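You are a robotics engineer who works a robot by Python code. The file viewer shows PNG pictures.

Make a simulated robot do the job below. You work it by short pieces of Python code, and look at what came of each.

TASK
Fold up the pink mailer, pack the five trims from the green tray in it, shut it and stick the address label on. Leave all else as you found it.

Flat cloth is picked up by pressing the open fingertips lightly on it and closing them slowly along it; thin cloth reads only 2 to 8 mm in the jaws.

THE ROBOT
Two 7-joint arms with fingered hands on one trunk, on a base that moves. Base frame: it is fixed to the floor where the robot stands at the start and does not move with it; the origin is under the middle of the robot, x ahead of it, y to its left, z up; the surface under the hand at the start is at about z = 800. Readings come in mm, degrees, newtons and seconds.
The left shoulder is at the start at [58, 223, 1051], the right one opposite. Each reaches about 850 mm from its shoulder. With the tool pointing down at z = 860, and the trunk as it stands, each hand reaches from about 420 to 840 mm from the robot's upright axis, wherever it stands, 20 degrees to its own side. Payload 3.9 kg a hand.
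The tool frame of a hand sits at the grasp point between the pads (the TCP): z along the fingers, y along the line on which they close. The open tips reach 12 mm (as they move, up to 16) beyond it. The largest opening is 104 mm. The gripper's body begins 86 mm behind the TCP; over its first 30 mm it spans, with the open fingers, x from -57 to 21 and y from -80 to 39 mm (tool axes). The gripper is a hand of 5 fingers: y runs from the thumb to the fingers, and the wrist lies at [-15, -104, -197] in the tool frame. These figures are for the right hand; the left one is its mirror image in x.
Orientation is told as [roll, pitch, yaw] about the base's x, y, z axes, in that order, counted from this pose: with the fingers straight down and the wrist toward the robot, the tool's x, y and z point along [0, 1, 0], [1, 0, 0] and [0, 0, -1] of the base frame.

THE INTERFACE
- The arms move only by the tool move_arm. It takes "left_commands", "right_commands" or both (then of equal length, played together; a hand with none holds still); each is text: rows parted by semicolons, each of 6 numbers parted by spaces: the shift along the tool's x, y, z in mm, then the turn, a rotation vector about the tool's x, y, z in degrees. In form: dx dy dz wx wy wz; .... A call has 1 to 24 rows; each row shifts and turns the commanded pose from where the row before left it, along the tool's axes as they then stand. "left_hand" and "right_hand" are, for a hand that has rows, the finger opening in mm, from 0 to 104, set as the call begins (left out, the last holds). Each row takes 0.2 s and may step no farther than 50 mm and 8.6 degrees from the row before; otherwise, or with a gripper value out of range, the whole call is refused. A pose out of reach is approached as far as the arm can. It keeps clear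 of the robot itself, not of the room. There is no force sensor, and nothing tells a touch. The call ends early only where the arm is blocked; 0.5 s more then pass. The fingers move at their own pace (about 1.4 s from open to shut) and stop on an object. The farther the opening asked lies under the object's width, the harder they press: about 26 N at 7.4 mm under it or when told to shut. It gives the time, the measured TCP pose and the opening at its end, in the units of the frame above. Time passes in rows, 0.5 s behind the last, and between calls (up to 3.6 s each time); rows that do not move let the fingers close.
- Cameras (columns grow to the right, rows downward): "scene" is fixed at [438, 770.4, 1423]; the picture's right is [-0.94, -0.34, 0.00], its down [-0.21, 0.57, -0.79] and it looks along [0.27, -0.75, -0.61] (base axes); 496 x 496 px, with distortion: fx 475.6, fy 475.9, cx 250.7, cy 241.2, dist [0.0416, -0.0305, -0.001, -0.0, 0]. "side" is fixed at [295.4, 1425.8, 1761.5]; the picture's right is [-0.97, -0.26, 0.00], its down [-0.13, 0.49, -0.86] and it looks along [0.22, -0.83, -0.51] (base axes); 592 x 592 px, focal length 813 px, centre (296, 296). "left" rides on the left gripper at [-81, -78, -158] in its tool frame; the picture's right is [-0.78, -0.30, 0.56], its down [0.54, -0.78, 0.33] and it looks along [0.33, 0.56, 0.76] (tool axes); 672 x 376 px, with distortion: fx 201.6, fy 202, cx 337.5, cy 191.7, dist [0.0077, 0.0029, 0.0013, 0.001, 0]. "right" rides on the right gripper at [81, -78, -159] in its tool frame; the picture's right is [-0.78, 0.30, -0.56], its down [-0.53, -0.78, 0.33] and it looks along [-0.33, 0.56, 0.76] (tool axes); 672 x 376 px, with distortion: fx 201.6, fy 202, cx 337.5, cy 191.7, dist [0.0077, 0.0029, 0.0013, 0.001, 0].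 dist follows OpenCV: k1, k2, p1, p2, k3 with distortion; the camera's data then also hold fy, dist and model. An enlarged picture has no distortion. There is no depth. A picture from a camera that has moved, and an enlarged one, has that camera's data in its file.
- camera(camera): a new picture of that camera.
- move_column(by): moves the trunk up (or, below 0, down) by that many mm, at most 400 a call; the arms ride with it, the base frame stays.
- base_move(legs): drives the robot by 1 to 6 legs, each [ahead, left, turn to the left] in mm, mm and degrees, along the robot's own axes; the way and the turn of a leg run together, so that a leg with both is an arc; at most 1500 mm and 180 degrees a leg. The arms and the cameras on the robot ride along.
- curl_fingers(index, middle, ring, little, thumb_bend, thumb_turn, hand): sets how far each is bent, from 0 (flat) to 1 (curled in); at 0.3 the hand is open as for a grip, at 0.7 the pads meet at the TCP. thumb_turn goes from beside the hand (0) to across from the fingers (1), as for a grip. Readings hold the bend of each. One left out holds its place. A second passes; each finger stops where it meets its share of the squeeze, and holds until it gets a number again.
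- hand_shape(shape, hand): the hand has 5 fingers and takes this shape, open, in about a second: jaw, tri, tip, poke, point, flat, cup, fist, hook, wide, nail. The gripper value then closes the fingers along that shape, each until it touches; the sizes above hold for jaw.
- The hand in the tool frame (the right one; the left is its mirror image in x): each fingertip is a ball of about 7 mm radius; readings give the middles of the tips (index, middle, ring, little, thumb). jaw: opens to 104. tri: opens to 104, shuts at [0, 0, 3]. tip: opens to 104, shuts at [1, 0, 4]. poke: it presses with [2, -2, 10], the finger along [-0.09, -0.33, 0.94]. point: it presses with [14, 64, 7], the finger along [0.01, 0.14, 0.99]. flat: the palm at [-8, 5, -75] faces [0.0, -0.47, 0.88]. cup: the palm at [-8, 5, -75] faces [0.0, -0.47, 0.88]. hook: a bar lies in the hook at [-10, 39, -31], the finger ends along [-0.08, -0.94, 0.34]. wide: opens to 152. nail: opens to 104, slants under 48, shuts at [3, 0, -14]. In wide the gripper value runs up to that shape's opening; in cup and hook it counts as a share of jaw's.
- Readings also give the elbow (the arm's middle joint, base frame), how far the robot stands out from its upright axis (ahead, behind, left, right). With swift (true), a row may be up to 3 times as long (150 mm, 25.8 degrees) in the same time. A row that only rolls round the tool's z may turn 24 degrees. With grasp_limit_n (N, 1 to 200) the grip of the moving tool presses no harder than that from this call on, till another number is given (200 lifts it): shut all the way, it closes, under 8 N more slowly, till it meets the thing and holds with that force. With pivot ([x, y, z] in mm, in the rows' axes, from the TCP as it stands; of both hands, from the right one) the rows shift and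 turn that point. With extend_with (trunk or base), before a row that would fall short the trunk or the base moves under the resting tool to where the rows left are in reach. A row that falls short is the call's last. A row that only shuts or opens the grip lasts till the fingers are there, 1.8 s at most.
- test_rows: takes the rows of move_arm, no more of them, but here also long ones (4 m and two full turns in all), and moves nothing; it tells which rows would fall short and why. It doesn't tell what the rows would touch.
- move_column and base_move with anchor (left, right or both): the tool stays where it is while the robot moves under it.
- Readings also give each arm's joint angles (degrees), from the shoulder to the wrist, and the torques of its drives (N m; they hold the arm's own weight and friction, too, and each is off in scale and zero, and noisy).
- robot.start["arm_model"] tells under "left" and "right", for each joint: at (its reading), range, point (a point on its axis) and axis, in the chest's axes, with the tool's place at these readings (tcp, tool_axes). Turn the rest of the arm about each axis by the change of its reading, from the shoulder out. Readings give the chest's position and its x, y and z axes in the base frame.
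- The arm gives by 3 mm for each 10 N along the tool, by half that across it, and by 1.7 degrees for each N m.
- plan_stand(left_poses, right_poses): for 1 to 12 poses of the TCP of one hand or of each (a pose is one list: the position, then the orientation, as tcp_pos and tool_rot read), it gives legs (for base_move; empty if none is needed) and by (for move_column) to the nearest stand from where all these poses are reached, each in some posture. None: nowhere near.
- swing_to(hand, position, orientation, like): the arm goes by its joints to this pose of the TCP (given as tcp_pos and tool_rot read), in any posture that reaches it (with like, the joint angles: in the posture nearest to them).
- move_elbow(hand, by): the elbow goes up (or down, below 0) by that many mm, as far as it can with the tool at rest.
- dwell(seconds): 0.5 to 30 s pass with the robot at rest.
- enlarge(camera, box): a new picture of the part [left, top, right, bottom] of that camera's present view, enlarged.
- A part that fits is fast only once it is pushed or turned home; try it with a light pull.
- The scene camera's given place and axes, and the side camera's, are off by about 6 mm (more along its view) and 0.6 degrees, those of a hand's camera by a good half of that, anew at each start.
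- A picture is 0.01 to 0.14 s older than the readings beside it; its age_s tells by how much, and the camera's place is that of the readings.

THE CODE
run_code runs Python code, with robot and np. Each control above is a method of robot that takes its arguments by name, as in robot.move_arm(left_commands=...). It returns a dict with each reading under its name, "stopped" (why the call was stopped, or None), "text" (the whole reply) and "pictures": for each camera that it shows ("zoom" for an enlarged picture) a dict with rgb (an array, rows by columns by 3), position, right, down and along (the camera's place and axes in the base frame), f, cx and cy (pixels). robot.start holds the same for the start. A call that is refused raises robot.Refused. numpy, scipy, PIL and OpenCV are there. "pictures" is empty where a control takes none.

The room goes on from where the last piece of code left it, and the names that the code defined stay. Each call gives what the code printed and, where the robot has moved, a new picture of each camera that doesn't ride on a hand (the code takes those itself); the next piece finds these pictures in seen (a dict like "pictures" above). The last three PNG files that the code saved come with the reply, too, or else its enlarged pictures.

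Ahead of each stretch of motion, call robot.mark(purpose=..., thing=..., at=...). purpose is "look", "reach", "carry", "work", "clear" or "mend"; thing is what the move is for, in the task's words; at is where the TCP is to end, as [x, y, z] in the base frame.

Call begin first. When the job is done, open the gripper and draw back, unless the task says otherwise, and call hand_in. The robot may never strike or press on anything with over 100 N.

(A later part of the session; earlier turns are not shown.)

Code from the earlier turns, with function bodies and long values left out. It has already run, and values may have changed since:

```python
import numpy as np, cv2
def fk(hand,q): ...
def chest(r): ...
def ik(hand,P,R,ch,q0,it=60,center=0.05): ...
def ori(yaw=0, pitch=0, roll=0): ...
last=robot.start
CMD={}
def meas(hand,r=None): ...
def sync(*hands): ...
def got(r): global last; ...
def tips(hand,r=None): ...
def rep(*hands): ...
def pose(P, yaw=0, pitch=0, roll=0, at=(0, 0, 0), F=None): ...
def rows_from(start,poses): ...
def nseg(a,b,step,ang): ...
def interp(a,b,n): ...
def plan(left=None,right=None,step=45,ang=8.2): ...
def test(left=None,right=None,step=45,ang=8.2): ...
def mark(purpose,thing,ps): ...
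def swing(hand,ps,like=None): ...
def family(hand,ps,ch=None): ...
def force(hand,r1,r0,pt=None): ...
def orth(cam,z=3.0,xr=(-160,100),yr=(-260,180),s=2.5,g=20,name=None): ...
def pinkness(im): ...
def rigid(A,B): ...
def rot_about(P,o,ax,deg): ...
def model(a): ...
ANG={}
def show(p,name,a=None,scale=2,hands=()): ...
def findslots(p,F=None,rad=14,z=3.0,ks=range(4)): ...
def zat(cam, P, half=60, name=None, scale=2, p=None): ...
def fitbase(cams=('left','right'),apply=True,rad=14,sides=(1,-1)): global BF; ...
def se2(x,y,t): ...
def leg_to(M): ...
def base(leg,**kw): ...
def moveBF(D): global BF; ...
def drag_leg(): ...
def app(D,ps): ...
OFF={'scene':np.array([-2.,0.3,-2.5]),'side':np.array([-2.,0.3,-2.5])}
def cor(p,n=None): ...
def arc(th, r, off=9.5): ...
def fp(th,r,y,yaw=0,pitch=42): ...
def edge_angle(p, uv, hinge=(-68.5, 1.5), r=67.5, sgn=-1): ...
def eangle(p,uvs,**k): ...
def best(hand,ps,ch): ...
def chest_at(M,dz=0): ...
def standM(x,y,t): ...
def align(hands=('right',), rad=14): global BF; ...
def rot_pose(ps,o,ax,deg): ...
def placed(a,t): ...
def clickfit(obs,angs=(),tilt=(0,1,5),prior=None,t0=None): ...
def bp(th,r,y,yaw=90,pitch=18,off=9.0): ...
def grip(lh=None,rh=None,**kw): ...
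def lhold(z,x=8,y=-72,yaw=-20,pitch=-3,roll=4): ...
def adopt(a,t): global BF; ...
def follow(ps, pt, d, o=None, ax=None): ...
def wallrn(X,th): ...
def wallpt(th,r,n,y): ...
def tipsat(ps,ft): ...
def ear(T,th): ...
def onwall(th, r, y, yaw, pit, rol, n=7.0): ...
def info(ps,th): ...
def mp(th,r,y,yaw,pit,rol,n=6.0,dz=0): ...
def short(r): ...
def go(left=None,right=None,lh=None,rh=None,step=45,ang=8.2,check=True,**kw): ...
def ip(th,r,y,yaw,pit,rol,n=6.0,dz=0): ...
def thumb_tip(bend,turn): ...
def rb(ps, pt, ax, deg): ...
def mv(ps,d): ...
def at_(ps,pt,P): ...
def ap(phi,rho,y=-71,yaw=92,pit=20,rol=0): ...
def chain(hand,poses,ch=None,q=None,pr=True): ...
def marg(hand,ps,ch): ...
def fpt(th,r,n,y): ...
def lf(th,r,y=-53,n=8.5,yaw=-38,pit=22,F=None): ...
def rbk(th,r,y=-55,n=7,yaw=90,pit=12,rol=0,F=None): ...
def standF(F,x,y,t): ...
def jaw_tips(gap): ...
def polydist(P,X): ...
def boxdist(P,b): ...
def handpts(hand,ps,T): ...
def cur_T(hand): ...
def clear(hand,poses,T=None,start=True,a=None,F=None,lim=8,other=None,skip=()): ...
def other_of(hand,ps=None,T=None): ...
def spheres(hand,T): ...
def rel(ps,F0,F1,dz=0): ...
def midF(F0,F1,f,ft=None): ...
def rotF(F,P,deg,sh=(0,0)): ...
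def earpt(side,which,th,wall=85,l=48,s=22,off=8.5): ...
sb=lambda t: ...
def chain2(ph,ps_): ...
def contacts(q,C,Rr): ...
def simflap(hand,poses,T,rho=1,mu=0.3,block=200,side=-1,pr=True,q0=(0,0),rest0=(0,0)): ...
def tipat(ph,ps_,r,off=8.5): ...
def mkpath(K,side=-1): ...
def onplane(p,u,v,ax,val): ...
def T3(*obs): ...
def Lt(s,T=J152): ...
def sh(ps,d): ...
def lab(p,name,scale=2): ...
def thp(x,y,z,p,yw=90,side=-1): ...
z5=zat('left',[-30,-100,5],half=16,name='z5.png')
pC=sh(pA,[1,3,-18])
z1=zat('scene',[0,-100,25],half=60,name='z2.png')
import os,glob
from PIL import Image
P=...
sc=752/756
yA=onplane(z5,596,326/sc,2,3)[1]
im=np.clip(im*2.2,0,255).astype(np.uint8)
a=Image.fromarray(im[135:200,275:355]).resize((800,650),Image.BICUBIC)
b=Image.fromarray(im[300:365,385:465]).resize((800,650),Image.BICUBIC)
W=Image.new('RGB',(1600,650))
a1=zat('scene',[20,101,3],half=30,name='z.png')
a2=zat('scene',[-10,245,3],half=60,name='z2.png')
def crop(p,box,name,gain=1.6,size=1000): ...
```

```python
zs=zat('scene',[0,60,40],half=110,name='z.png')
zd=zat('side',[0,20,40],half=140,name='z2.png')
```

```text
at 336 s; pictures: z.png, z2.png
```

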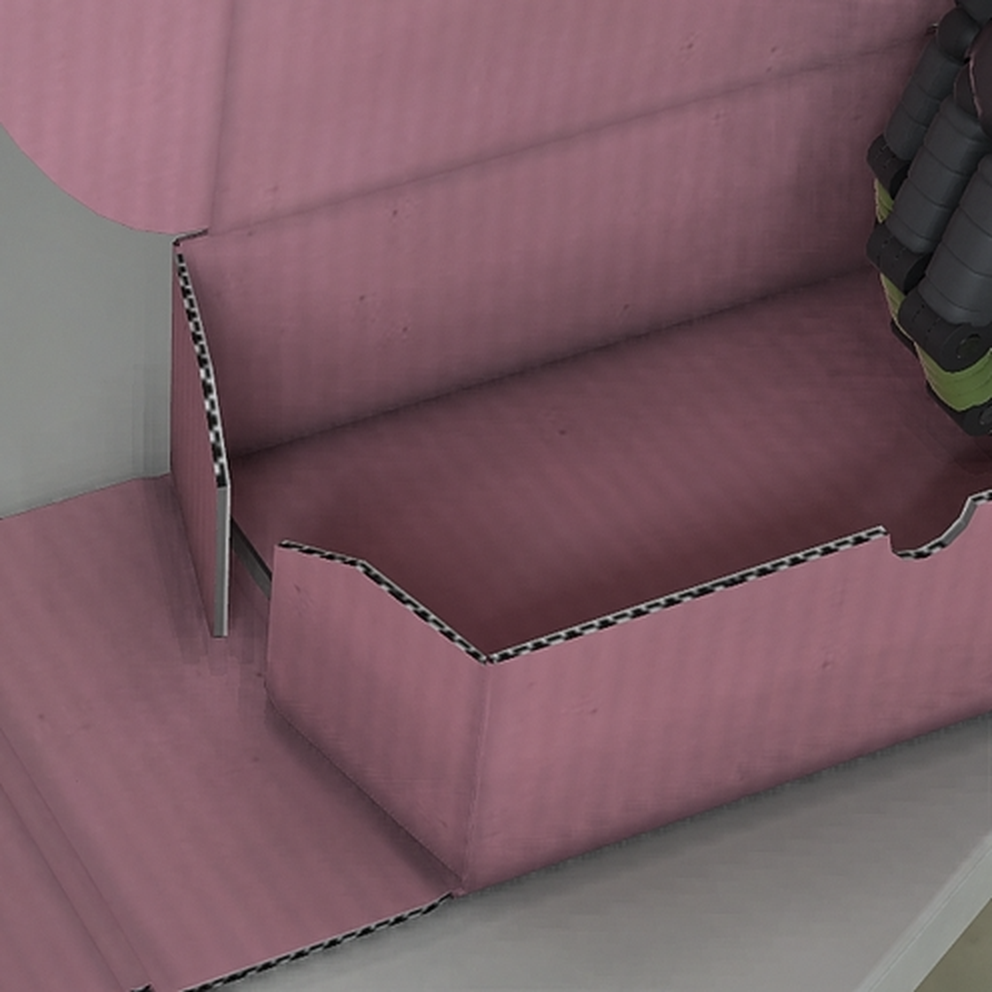

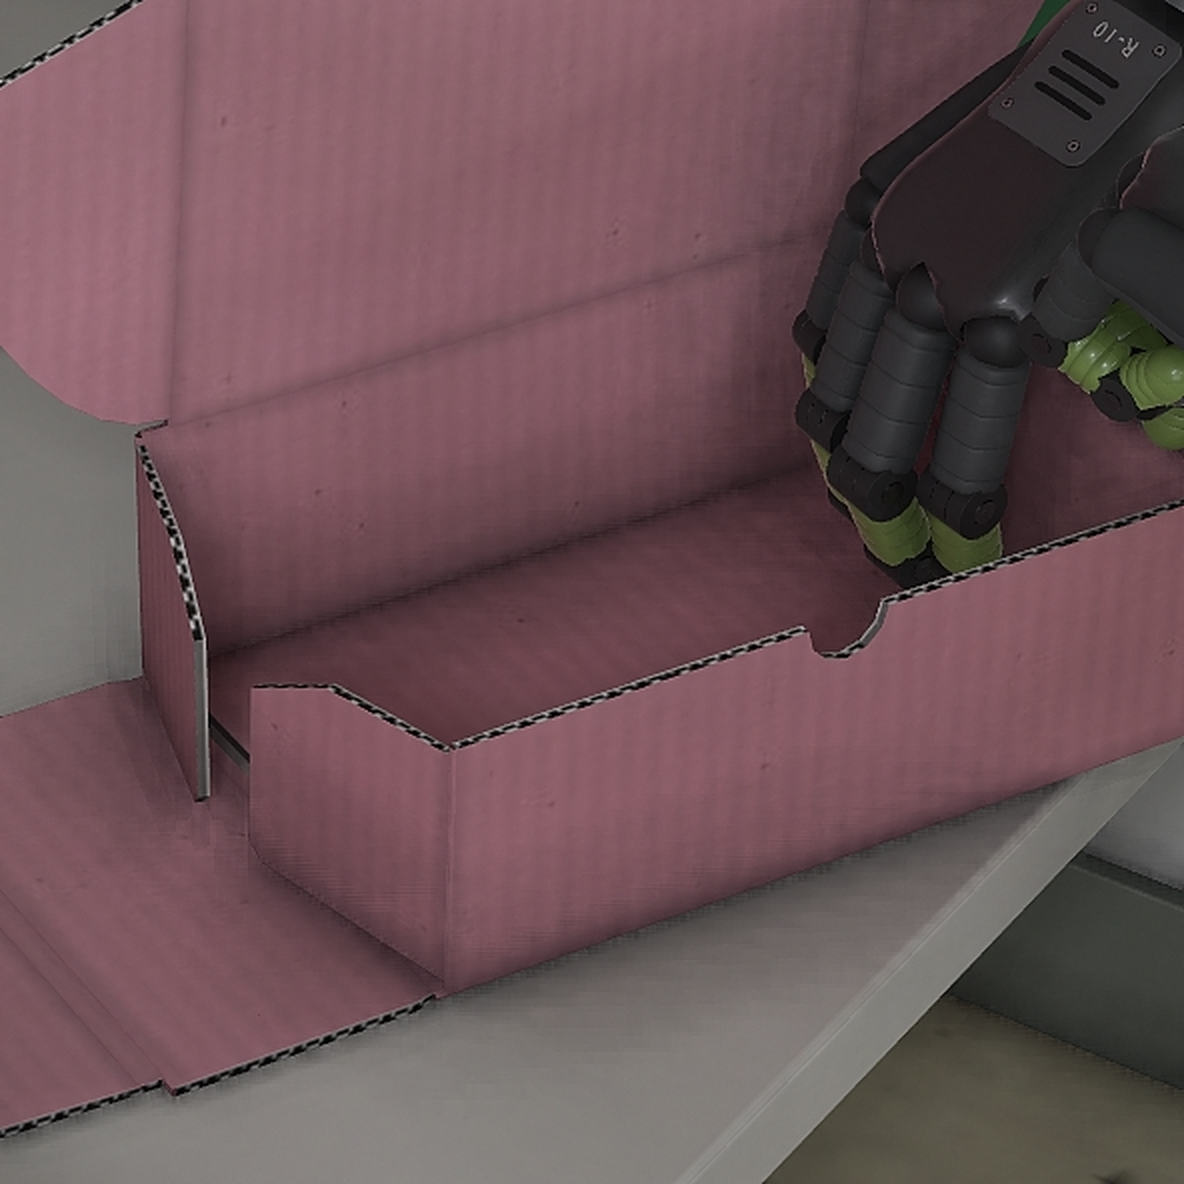

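```python
obs=[(zs,488,660,'F',5),(zs,460,892,'F',6),(zs,178,241,'B',2),(zs,170,476,'B',3),(zd,453,747,'F',5),(zd,442,995,'F',6),(zd,140,435,'B',2),(zd,144,678,'B',3),(z1,895,565,'F',1),(z1,817,890,'oR',0),(z1,926,565,'oR',1),(zd,175,1092,'oL',1)]
m=model(ANG); print(m['B'].round(1).tolist(), m['oL'].round(1).tolist())
a,t=clickfit(obs,angs=('F','B','oR'),tilt=(0,1,2,5))
print(OFF)
```

```text
[[68.5, -104.0, 1.5], [67.3, -104.0, 69.5], [67.3, 104.0, 69.5], [68.5, 104.0, 1.5], [68.5, -104.0, 1.5]] [[-70.5, 107.0, 1.5], [-70.5, 175.0, 1.8], [70.5, 175.0, 1.8], [70.5, 107.0, 1.5], [-70.5, 107.0, 1.5]]
pose [-0.5 -0.4  1.1  0.   0.  -2.9] {'F': 90.0, 'B': 86.9, 'oR': 89.0} resid [0.5 0.7 0.7 0.2 0.2 1.2 0.6 0.3 0.3 1.3 0.3 0.4]
{'scene': array([-3.1, -0.3, -2.5]), 'side': array([-3.1, -0.3, -2.5]), 'right': array([ 0. ,  0. , -2.5])}
at 336 s; pictures: none, as the robot has not moved
```

```python
adopt(a,t)
mark('work','pink mailer: press right inner wall into its slots',pC)
pF=sh(pC,[0,-0.5,-3])
go(left=[pF],step=5)
rep('left'); print(last['left_joint torques'])
zR=zat('right',[-54,-104,76],half=30,name='z0.png')
zL2=zat('left',[-62,-104,70],half=15,name='z1.png')
```

```text
BF [485.4 102.1 799. ] -46.6 TF [416.8 268.9   0. ]
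left t 336.9 box [ -56.5 -100.    79.4] ypr [ 2.8 33.  -0.1] err [-1.1 -0.7 10.9] 1.0 gap 0.1 bend [0.7, 0.93, 0.95, 0.96, 1.0, 1.0]
   tips [ -51.3 -102.2   78.8] [-85.3 -91.9 116.6] [-93.8 -77.1 121.8] [-99.4 -64.  125.7] [ -81.2 -107.3  112.4] 
   q [ 38.8   7.8 -53.8 110.   -9.1 -65.3  41.1] elb [-461.5   74.9   48.7]
[2.44, 1.18, -3.58, -1.76, 1.41, -1.31, -0.11]
at 337 s; pictures: scene, side, z0.png, z1.png
```

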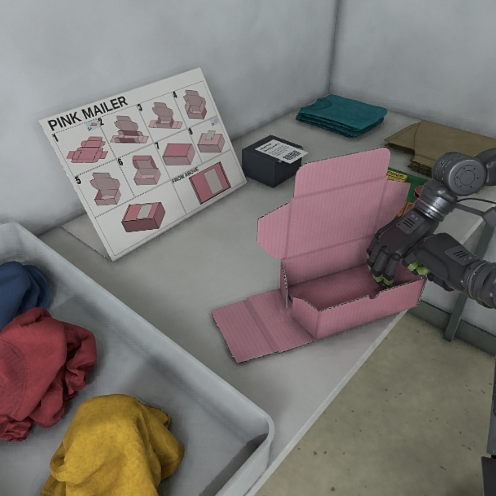

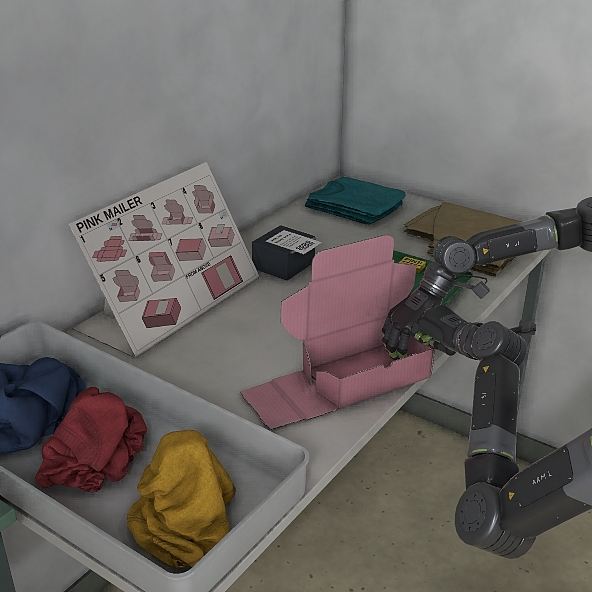

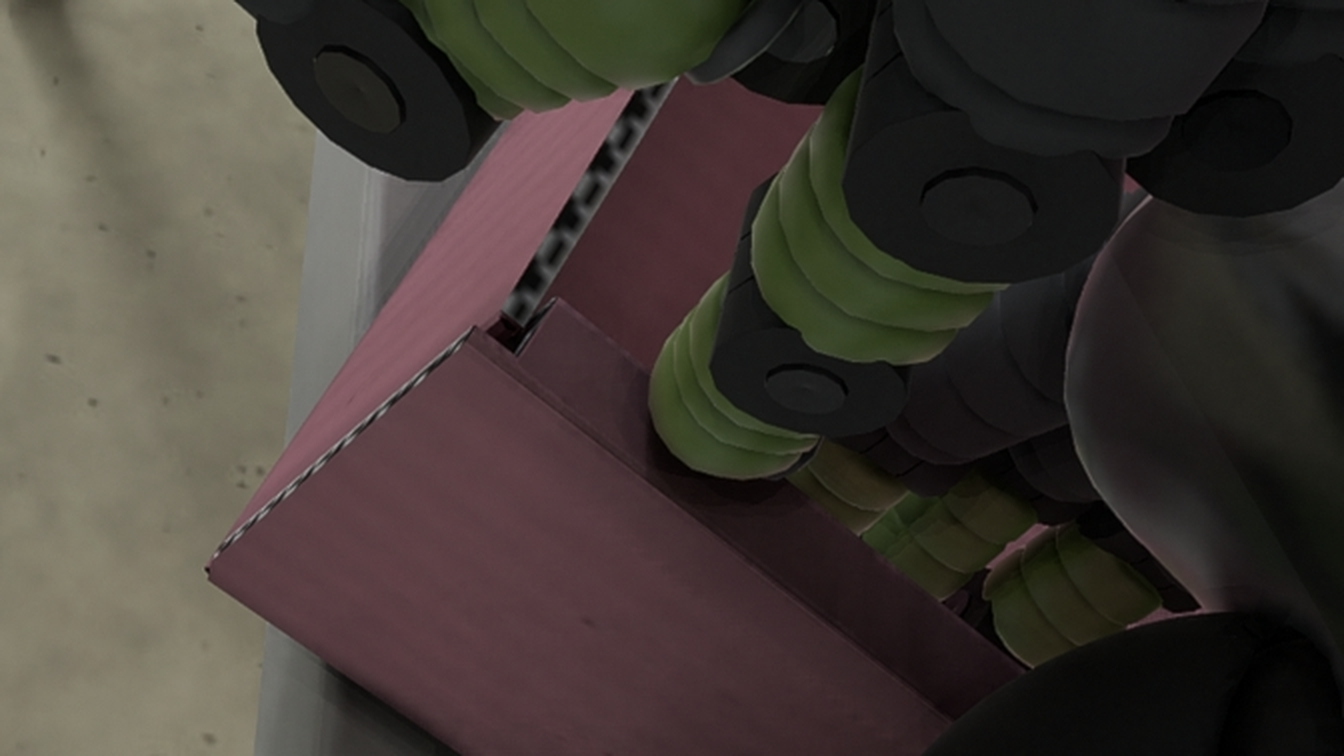

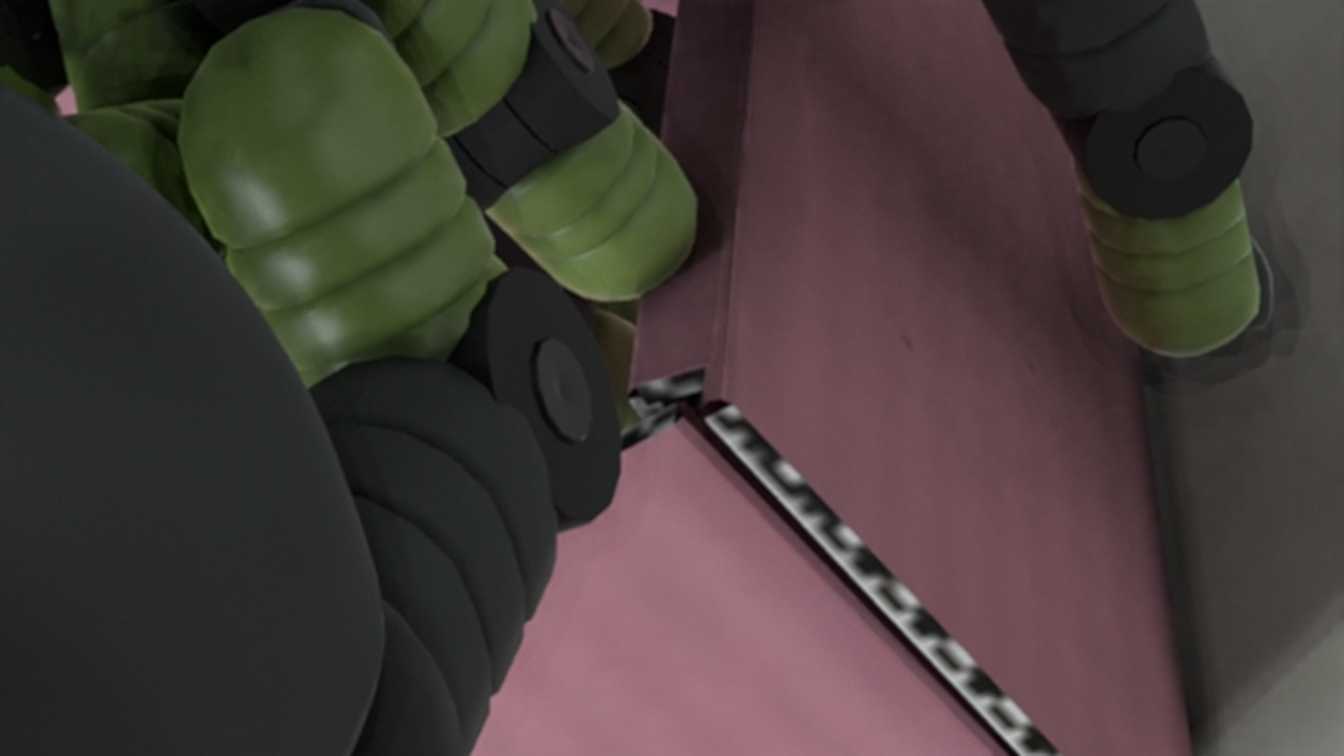

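```python
rep('right')
c1=CMD['right']
go(right=[sh(c1,[0,-2.5,0])],rh=0,grasp_limit_n=7,step=0.6)
rep()
zR=zat('right',[-54,-104,76],half=30,name='z0.png')
zL2=zat('left',[-62,-104,70],half=15,name='z1.png')
```

```text
right t 336.9 box [-10.2 -99.4  19.1] ypr [94.1 -0.2  0.2] err [-3.2  1.6 -0.9] 0.4 gap 23.2 bend [0.62, 0.6, 0.61, 0.61, 0.61, 1.0]
   tips [-17.6 -82.7  15.1] [ -0.3 -79.7  14.8] [ 15.3 -77.6  18.8] [ 31.5 -74.8  31.9] [  -8.7 -119.5   16.1] 
   q [ 85.8  37.  -93.1  81.6 -77.8  47.2 149. ] elb [ -98.9 -479.1  270.2]
left t 339.0 box [ -54.  -102.    80.5] ypr [ 2.5 33.  -0.2] err [ 1.3 -2.8 12. ] 1.1 gap 0.1 bend [0.7, 0.93, 0.95, 0.96, 1.0, 1.0]
   tips [ -50.1 -103.7   77.7] [-82.8 -93.7 117.7] [-91.2 -78.9 122.9] [-96.7 -65.8 126.8] [ -78.8 -109.2  113.5] 
   q [ 38.9   7.7 -53.8 109.8  -9.  -65.2  41. ] elb [-460.7   71.6   51.4]
right t 339.0 box [  -9.8 -102.1   18.6] ypr [94.1 -0.   0.1] err [-2.9  1.4 -1.4] 0.3 gap 11.8 bend [0.63, 0.64, 0.67, 0.7, 0.65, 1.0]
   tips [-16.9 -86.8  13.4] [  1.1 -87.7  13.5] [ 16.3 -87.9  18.6] [ 32.1 -90.1  30.5] [  -8.3 -116.8   15.6] 
   q [ 85.8  37.5 -93.   82.  -77.8  47.  149. ] elb [ -98.6 -478.6  271.5]
at 339 s; pictures: scene, side, z0.png, z1.png
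```

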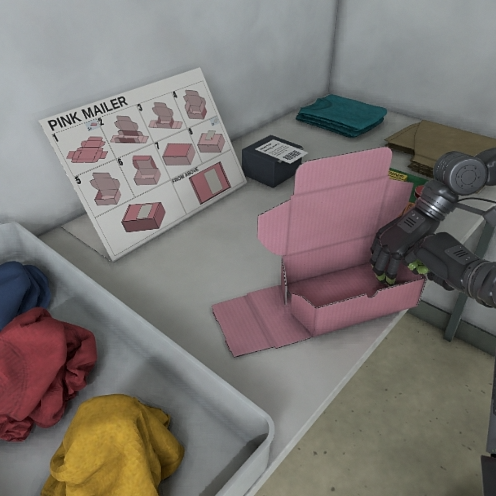

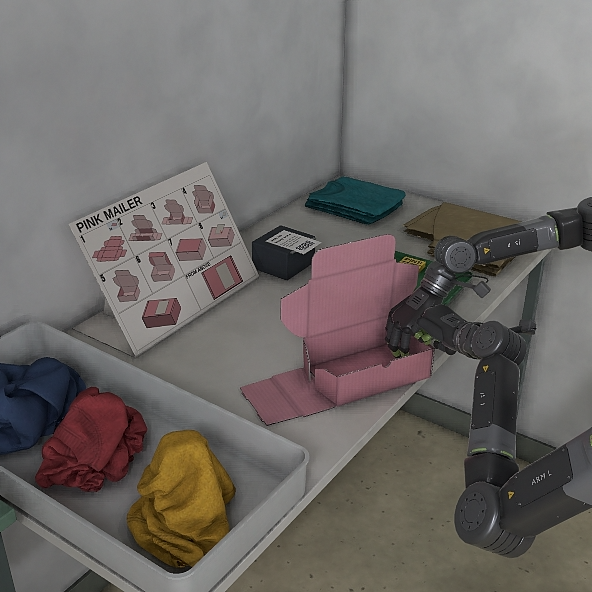

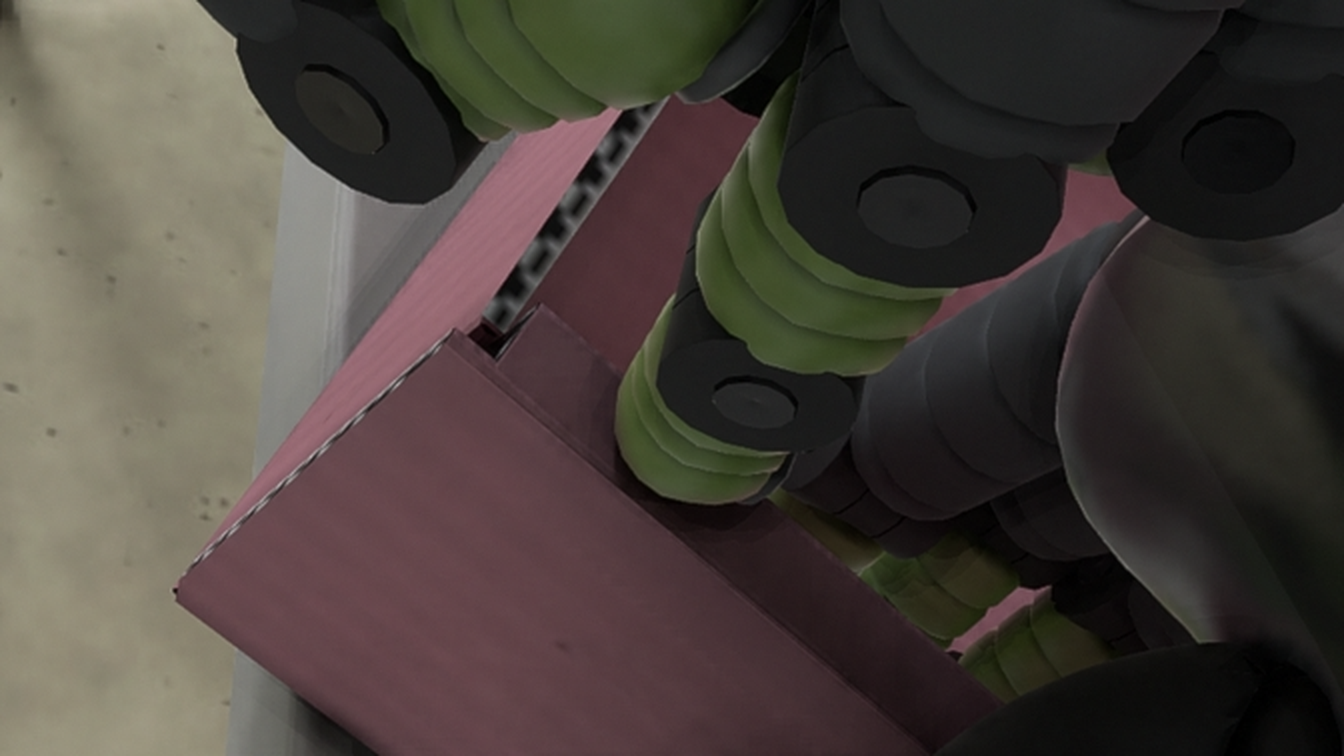

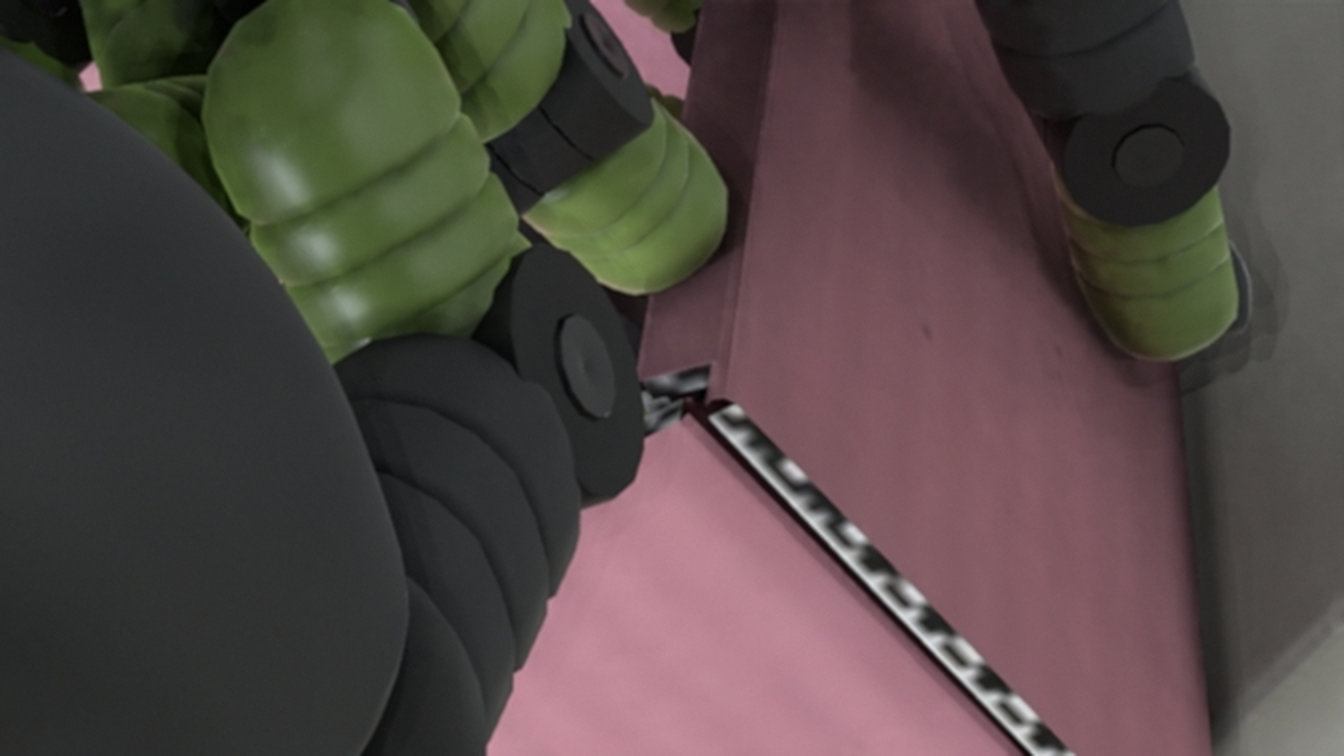

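```python
r=got(robot.move_arm(right_commands='0 0 0 0 0 0; 0 0 0 0 0 0; 0 0 0 0 0 0',grasp_limit_n=13))
rep()
zR=zat('right',[-54,-104,76],half=30,name='z0.png')
zL2=zat('left',[-62,-104,70],half=15,name='z1.png')
zd=zat('side',[0,20,40],half=190,name='z2.png')
```

```text
left t 340.4 box [ -53.7 -100.2   79.5] ypr [ 2.6 33.2 -0.2] err [ 1.6 -1.  11. ] 1.3 gap 0.1 bend [0.71, 0.93, 0.95, 0.96, 1.0, 1.0]
   tips [ -51.4 -102.1   77.4] [-82.6 -92.  116.6] [-91.1 -77.1 121.8] [-96.6 -64.1 125.6] [ -78.6 -107.5  112.4] 
   q [ 39.    7.6 -53.7 109.7  -9.  -65.2  41. ] elb [-460.3   73.9   53.3]
right t 340.4 box [  -9.7 -102.7   19.6] ypr [94.1 -0.1  0.3] err [-2.8  0.8 -0.4] 0.4 gap 11.1 bend [0.64, 0.66, 0.68, 0.7, 0.65, 1.0]
   tips [-16.4 -88.9  14.5] [ -0.8 -89.4  15.8] [ 16.3 -90.1  19.3] [ 32.3 -90.7  31.4] [  -8.6 -116.1   16.9] 
   q [ 85.8  37.4 -93.   82.  -77.7  47.2 148.9] elb [ -98.6 -478.6  271.5]
at 340 s; pictures: scene, side, z0.png, z1.png, z2.png
```

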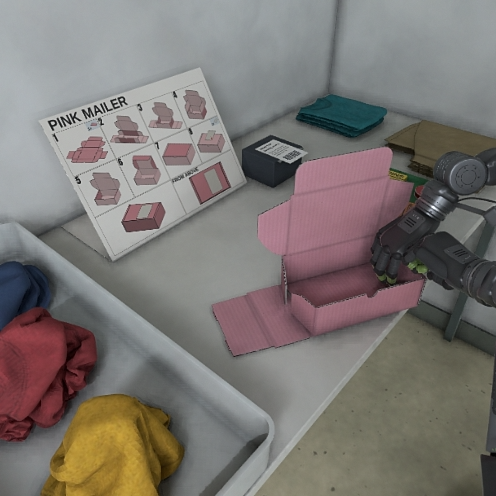

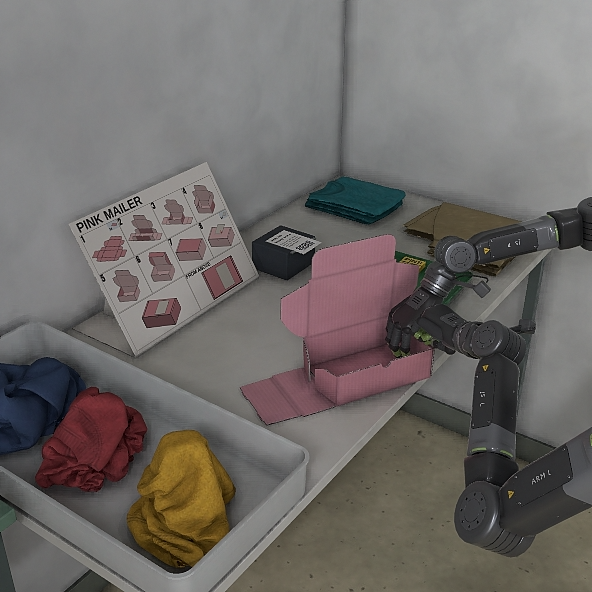

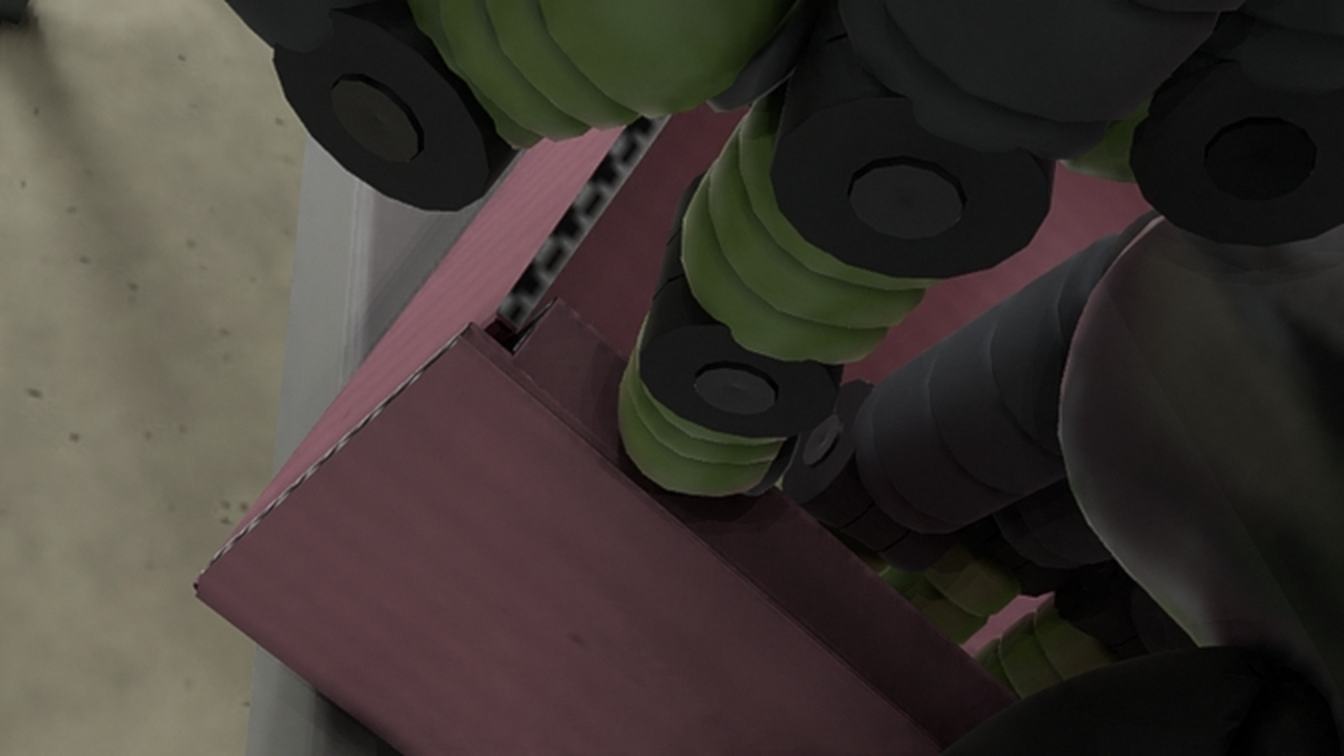

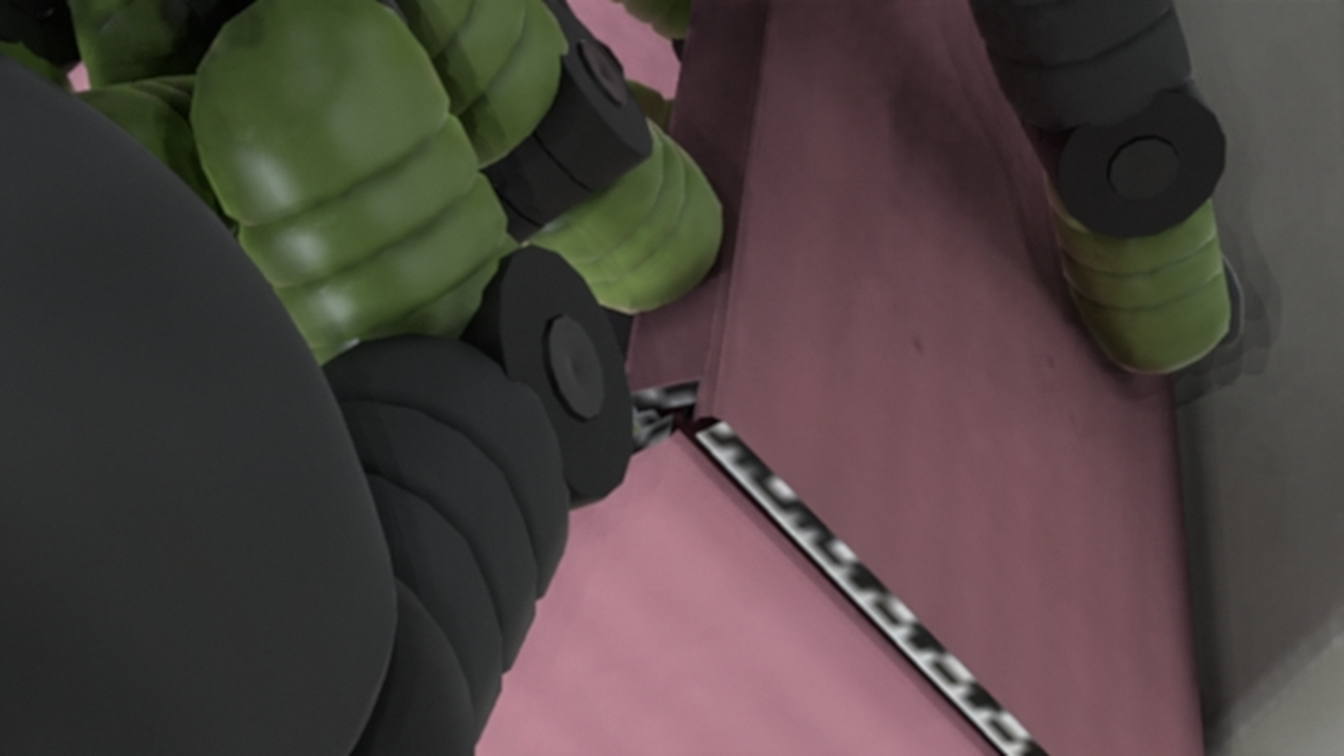

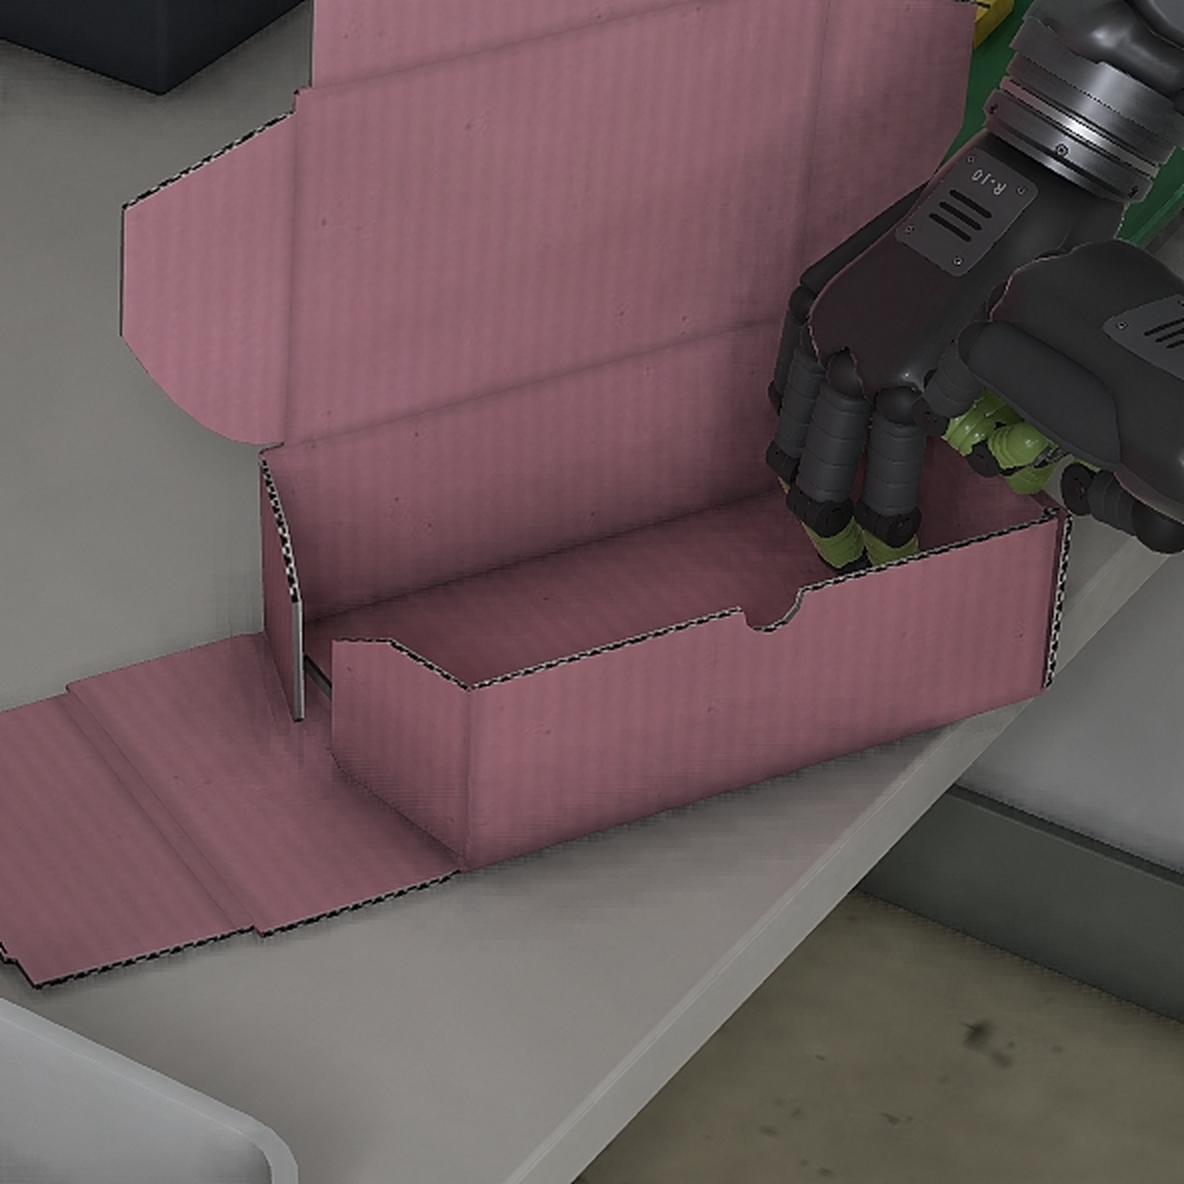

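```python
r=got(robot.move_arm(right_commands='0 0 0 0 0 0; 0 0 0 0 0 0; 0 0 0 0 0 0',grasp_limit_n=20))
rep()
zR=zat('right',[-54,-104,76],half=30,name='z0.png')
zL2=zat('left',[-62,-104,70],half=15,name='z1.png')
```

```text
left t 341.5 box [ -52.2 -101.3   79.8] ypr [ 2.6 33.1 -0.1] err [ 3.1 -2.  11.3] 1.1 gap 0.1 bend [0.71, 0.93, 0.95, 0.96, 1.0, 1.0]
   tips [ -51.4 -103.4   76.8] [-81.1 -93.1 117. ] [-89.5 -78.3 122.2] [-95.1 -65.2 126.1] [ -77.  -108.5  112.8] 
   q [ 39.    7.7 -53.7 109.7  -9.  -65.2  41. ] elb [-460.3   73.9   53.3]
right t 341.5 box [  -9.3 -102.7   19.2] ypr [94.1 -0.1  0.2] err [-2.3  0.8 -0.8] 0.4 gap 7.5 bend [0.67, 0.68, 0.7, 0.7, 0.67, 1.0]
   tips [-16.4 -93.3  15. ] [  0.7 -91.6  16.5] [ 17.9 -91.8  19.2] [ 32.9 -91.9  31. ] [  -8.7 -111.6   17.5] 
   q [ 85.8  37.5 -93.   81.9 -77.7  47.2 148.8] elb [ -98.6 -478.6  271.5]
at 342 s; pictures: scene, side, z0.png, z1.png
```

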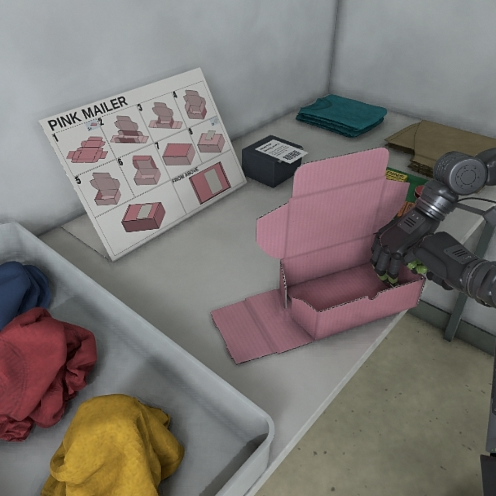

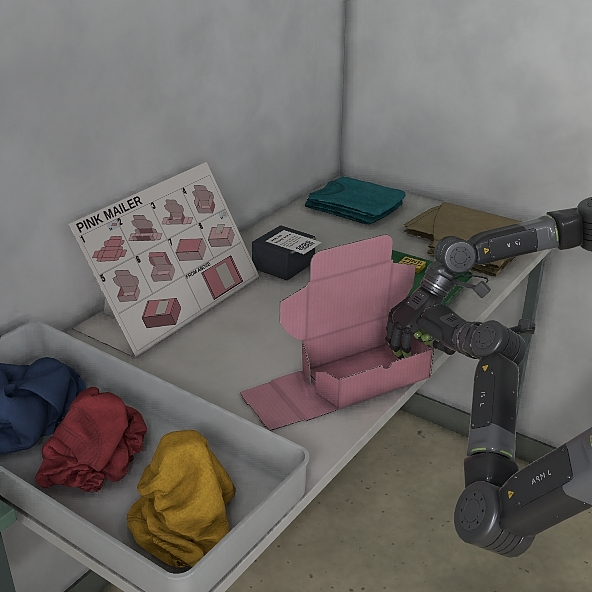

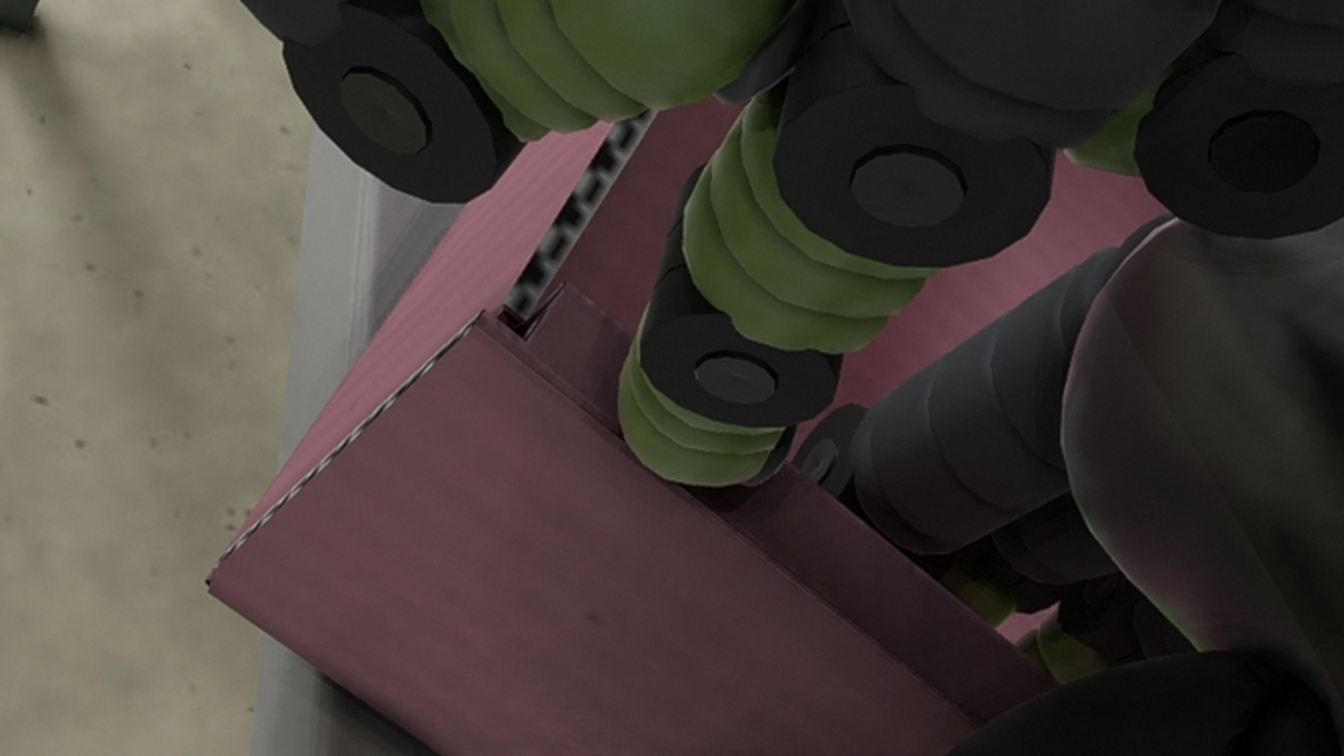

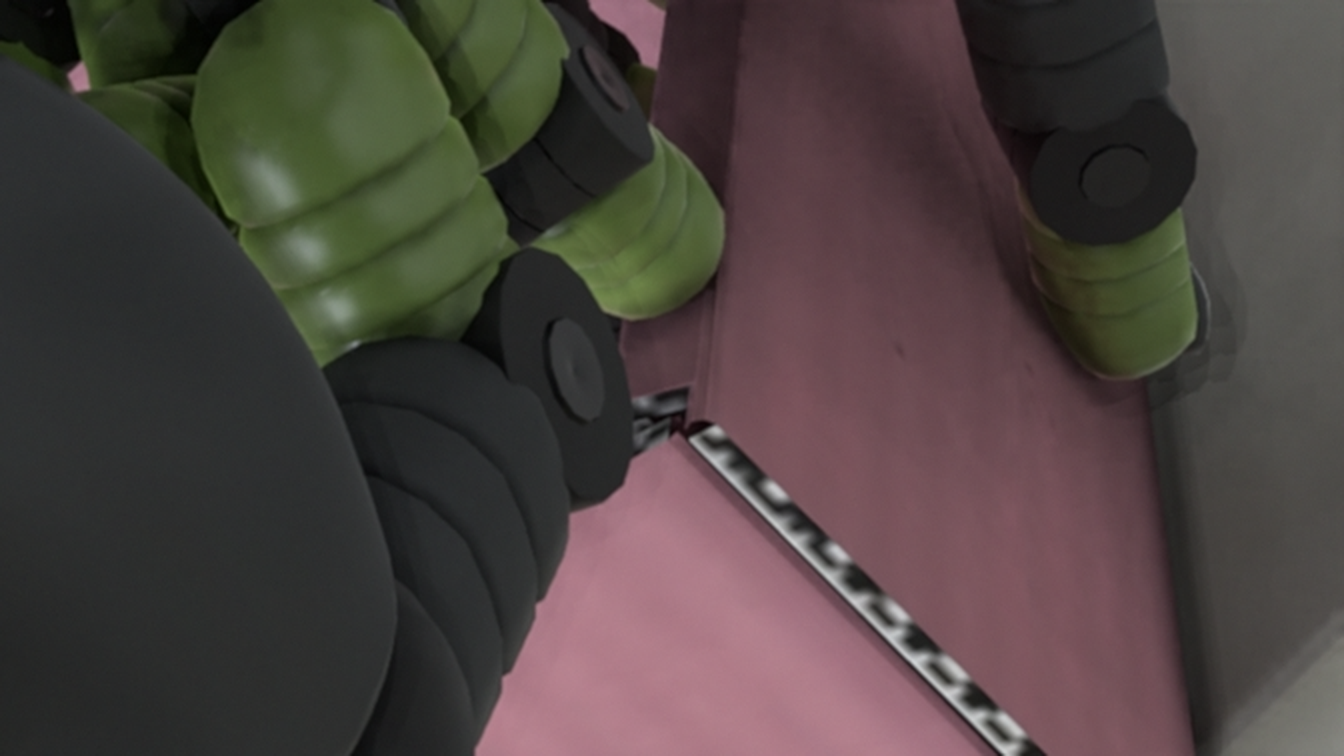

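```python
pG=sh(pF,[1,1,-11])
go(left=[pG],step=4)
zLa=zat('left',[-62,-104,70],half=15,name='z0.png')
r=got(robot.move_arm(right_commands='0 0 0 0 0 0; 0 0 0 0 0 0',grasp_limit_n=5))
rep()
zR=zat('right',[-54,-104,76],half=30,name='z2.png')
zL2=zat('left',[-62,-104,70],half=15,name='z1.png')
```

```text
left t 343.6 box [ -54.2 -101.2   77.8] ypr [ 2.6 34.  -0.4] err [ 0.2 -2.9 20.3] 2.1 gap 0.1 bend [0.7, 0.93, 0.95, 0.96, 1.0, 1.0]
   tips [ -50.4 -103.3   75.9] [-83.6 -92.8 114.5] [-92.1 -77.9 119.5] [-97.7 -64.8 123.3] [ -79.5 -108.3  110.4] 
   q [ 38.3   8.  -53.7 109.5  -9.7 -63.7  41.4] elb [-465.6   74.6   48.1]
right t 343.6 box [  -9.8 -101.2   19.1] ypr [94.1 -0.1  0.1] err [-2.9  2.3 -0.9] 0.3 gap 9.7 bend [0.67, 0.69, 0.7, 0.71, 0.66, 1.0]
   tips [-17.  -90.4  14.9] [  0.2 -90.1  16.5] [ 16.8 -90.6  20.8] [ 32.2 -90.1  31.1] [  -8.6 -112.5   17.3] 
   q [ 85.7  37.3 -93.   81.7 -77.7  47.2 148.7] elb [-101.6 -480.5  269.3]
at 344 s; pictures: scene, side, z0.png, z2.png, z1.png
```

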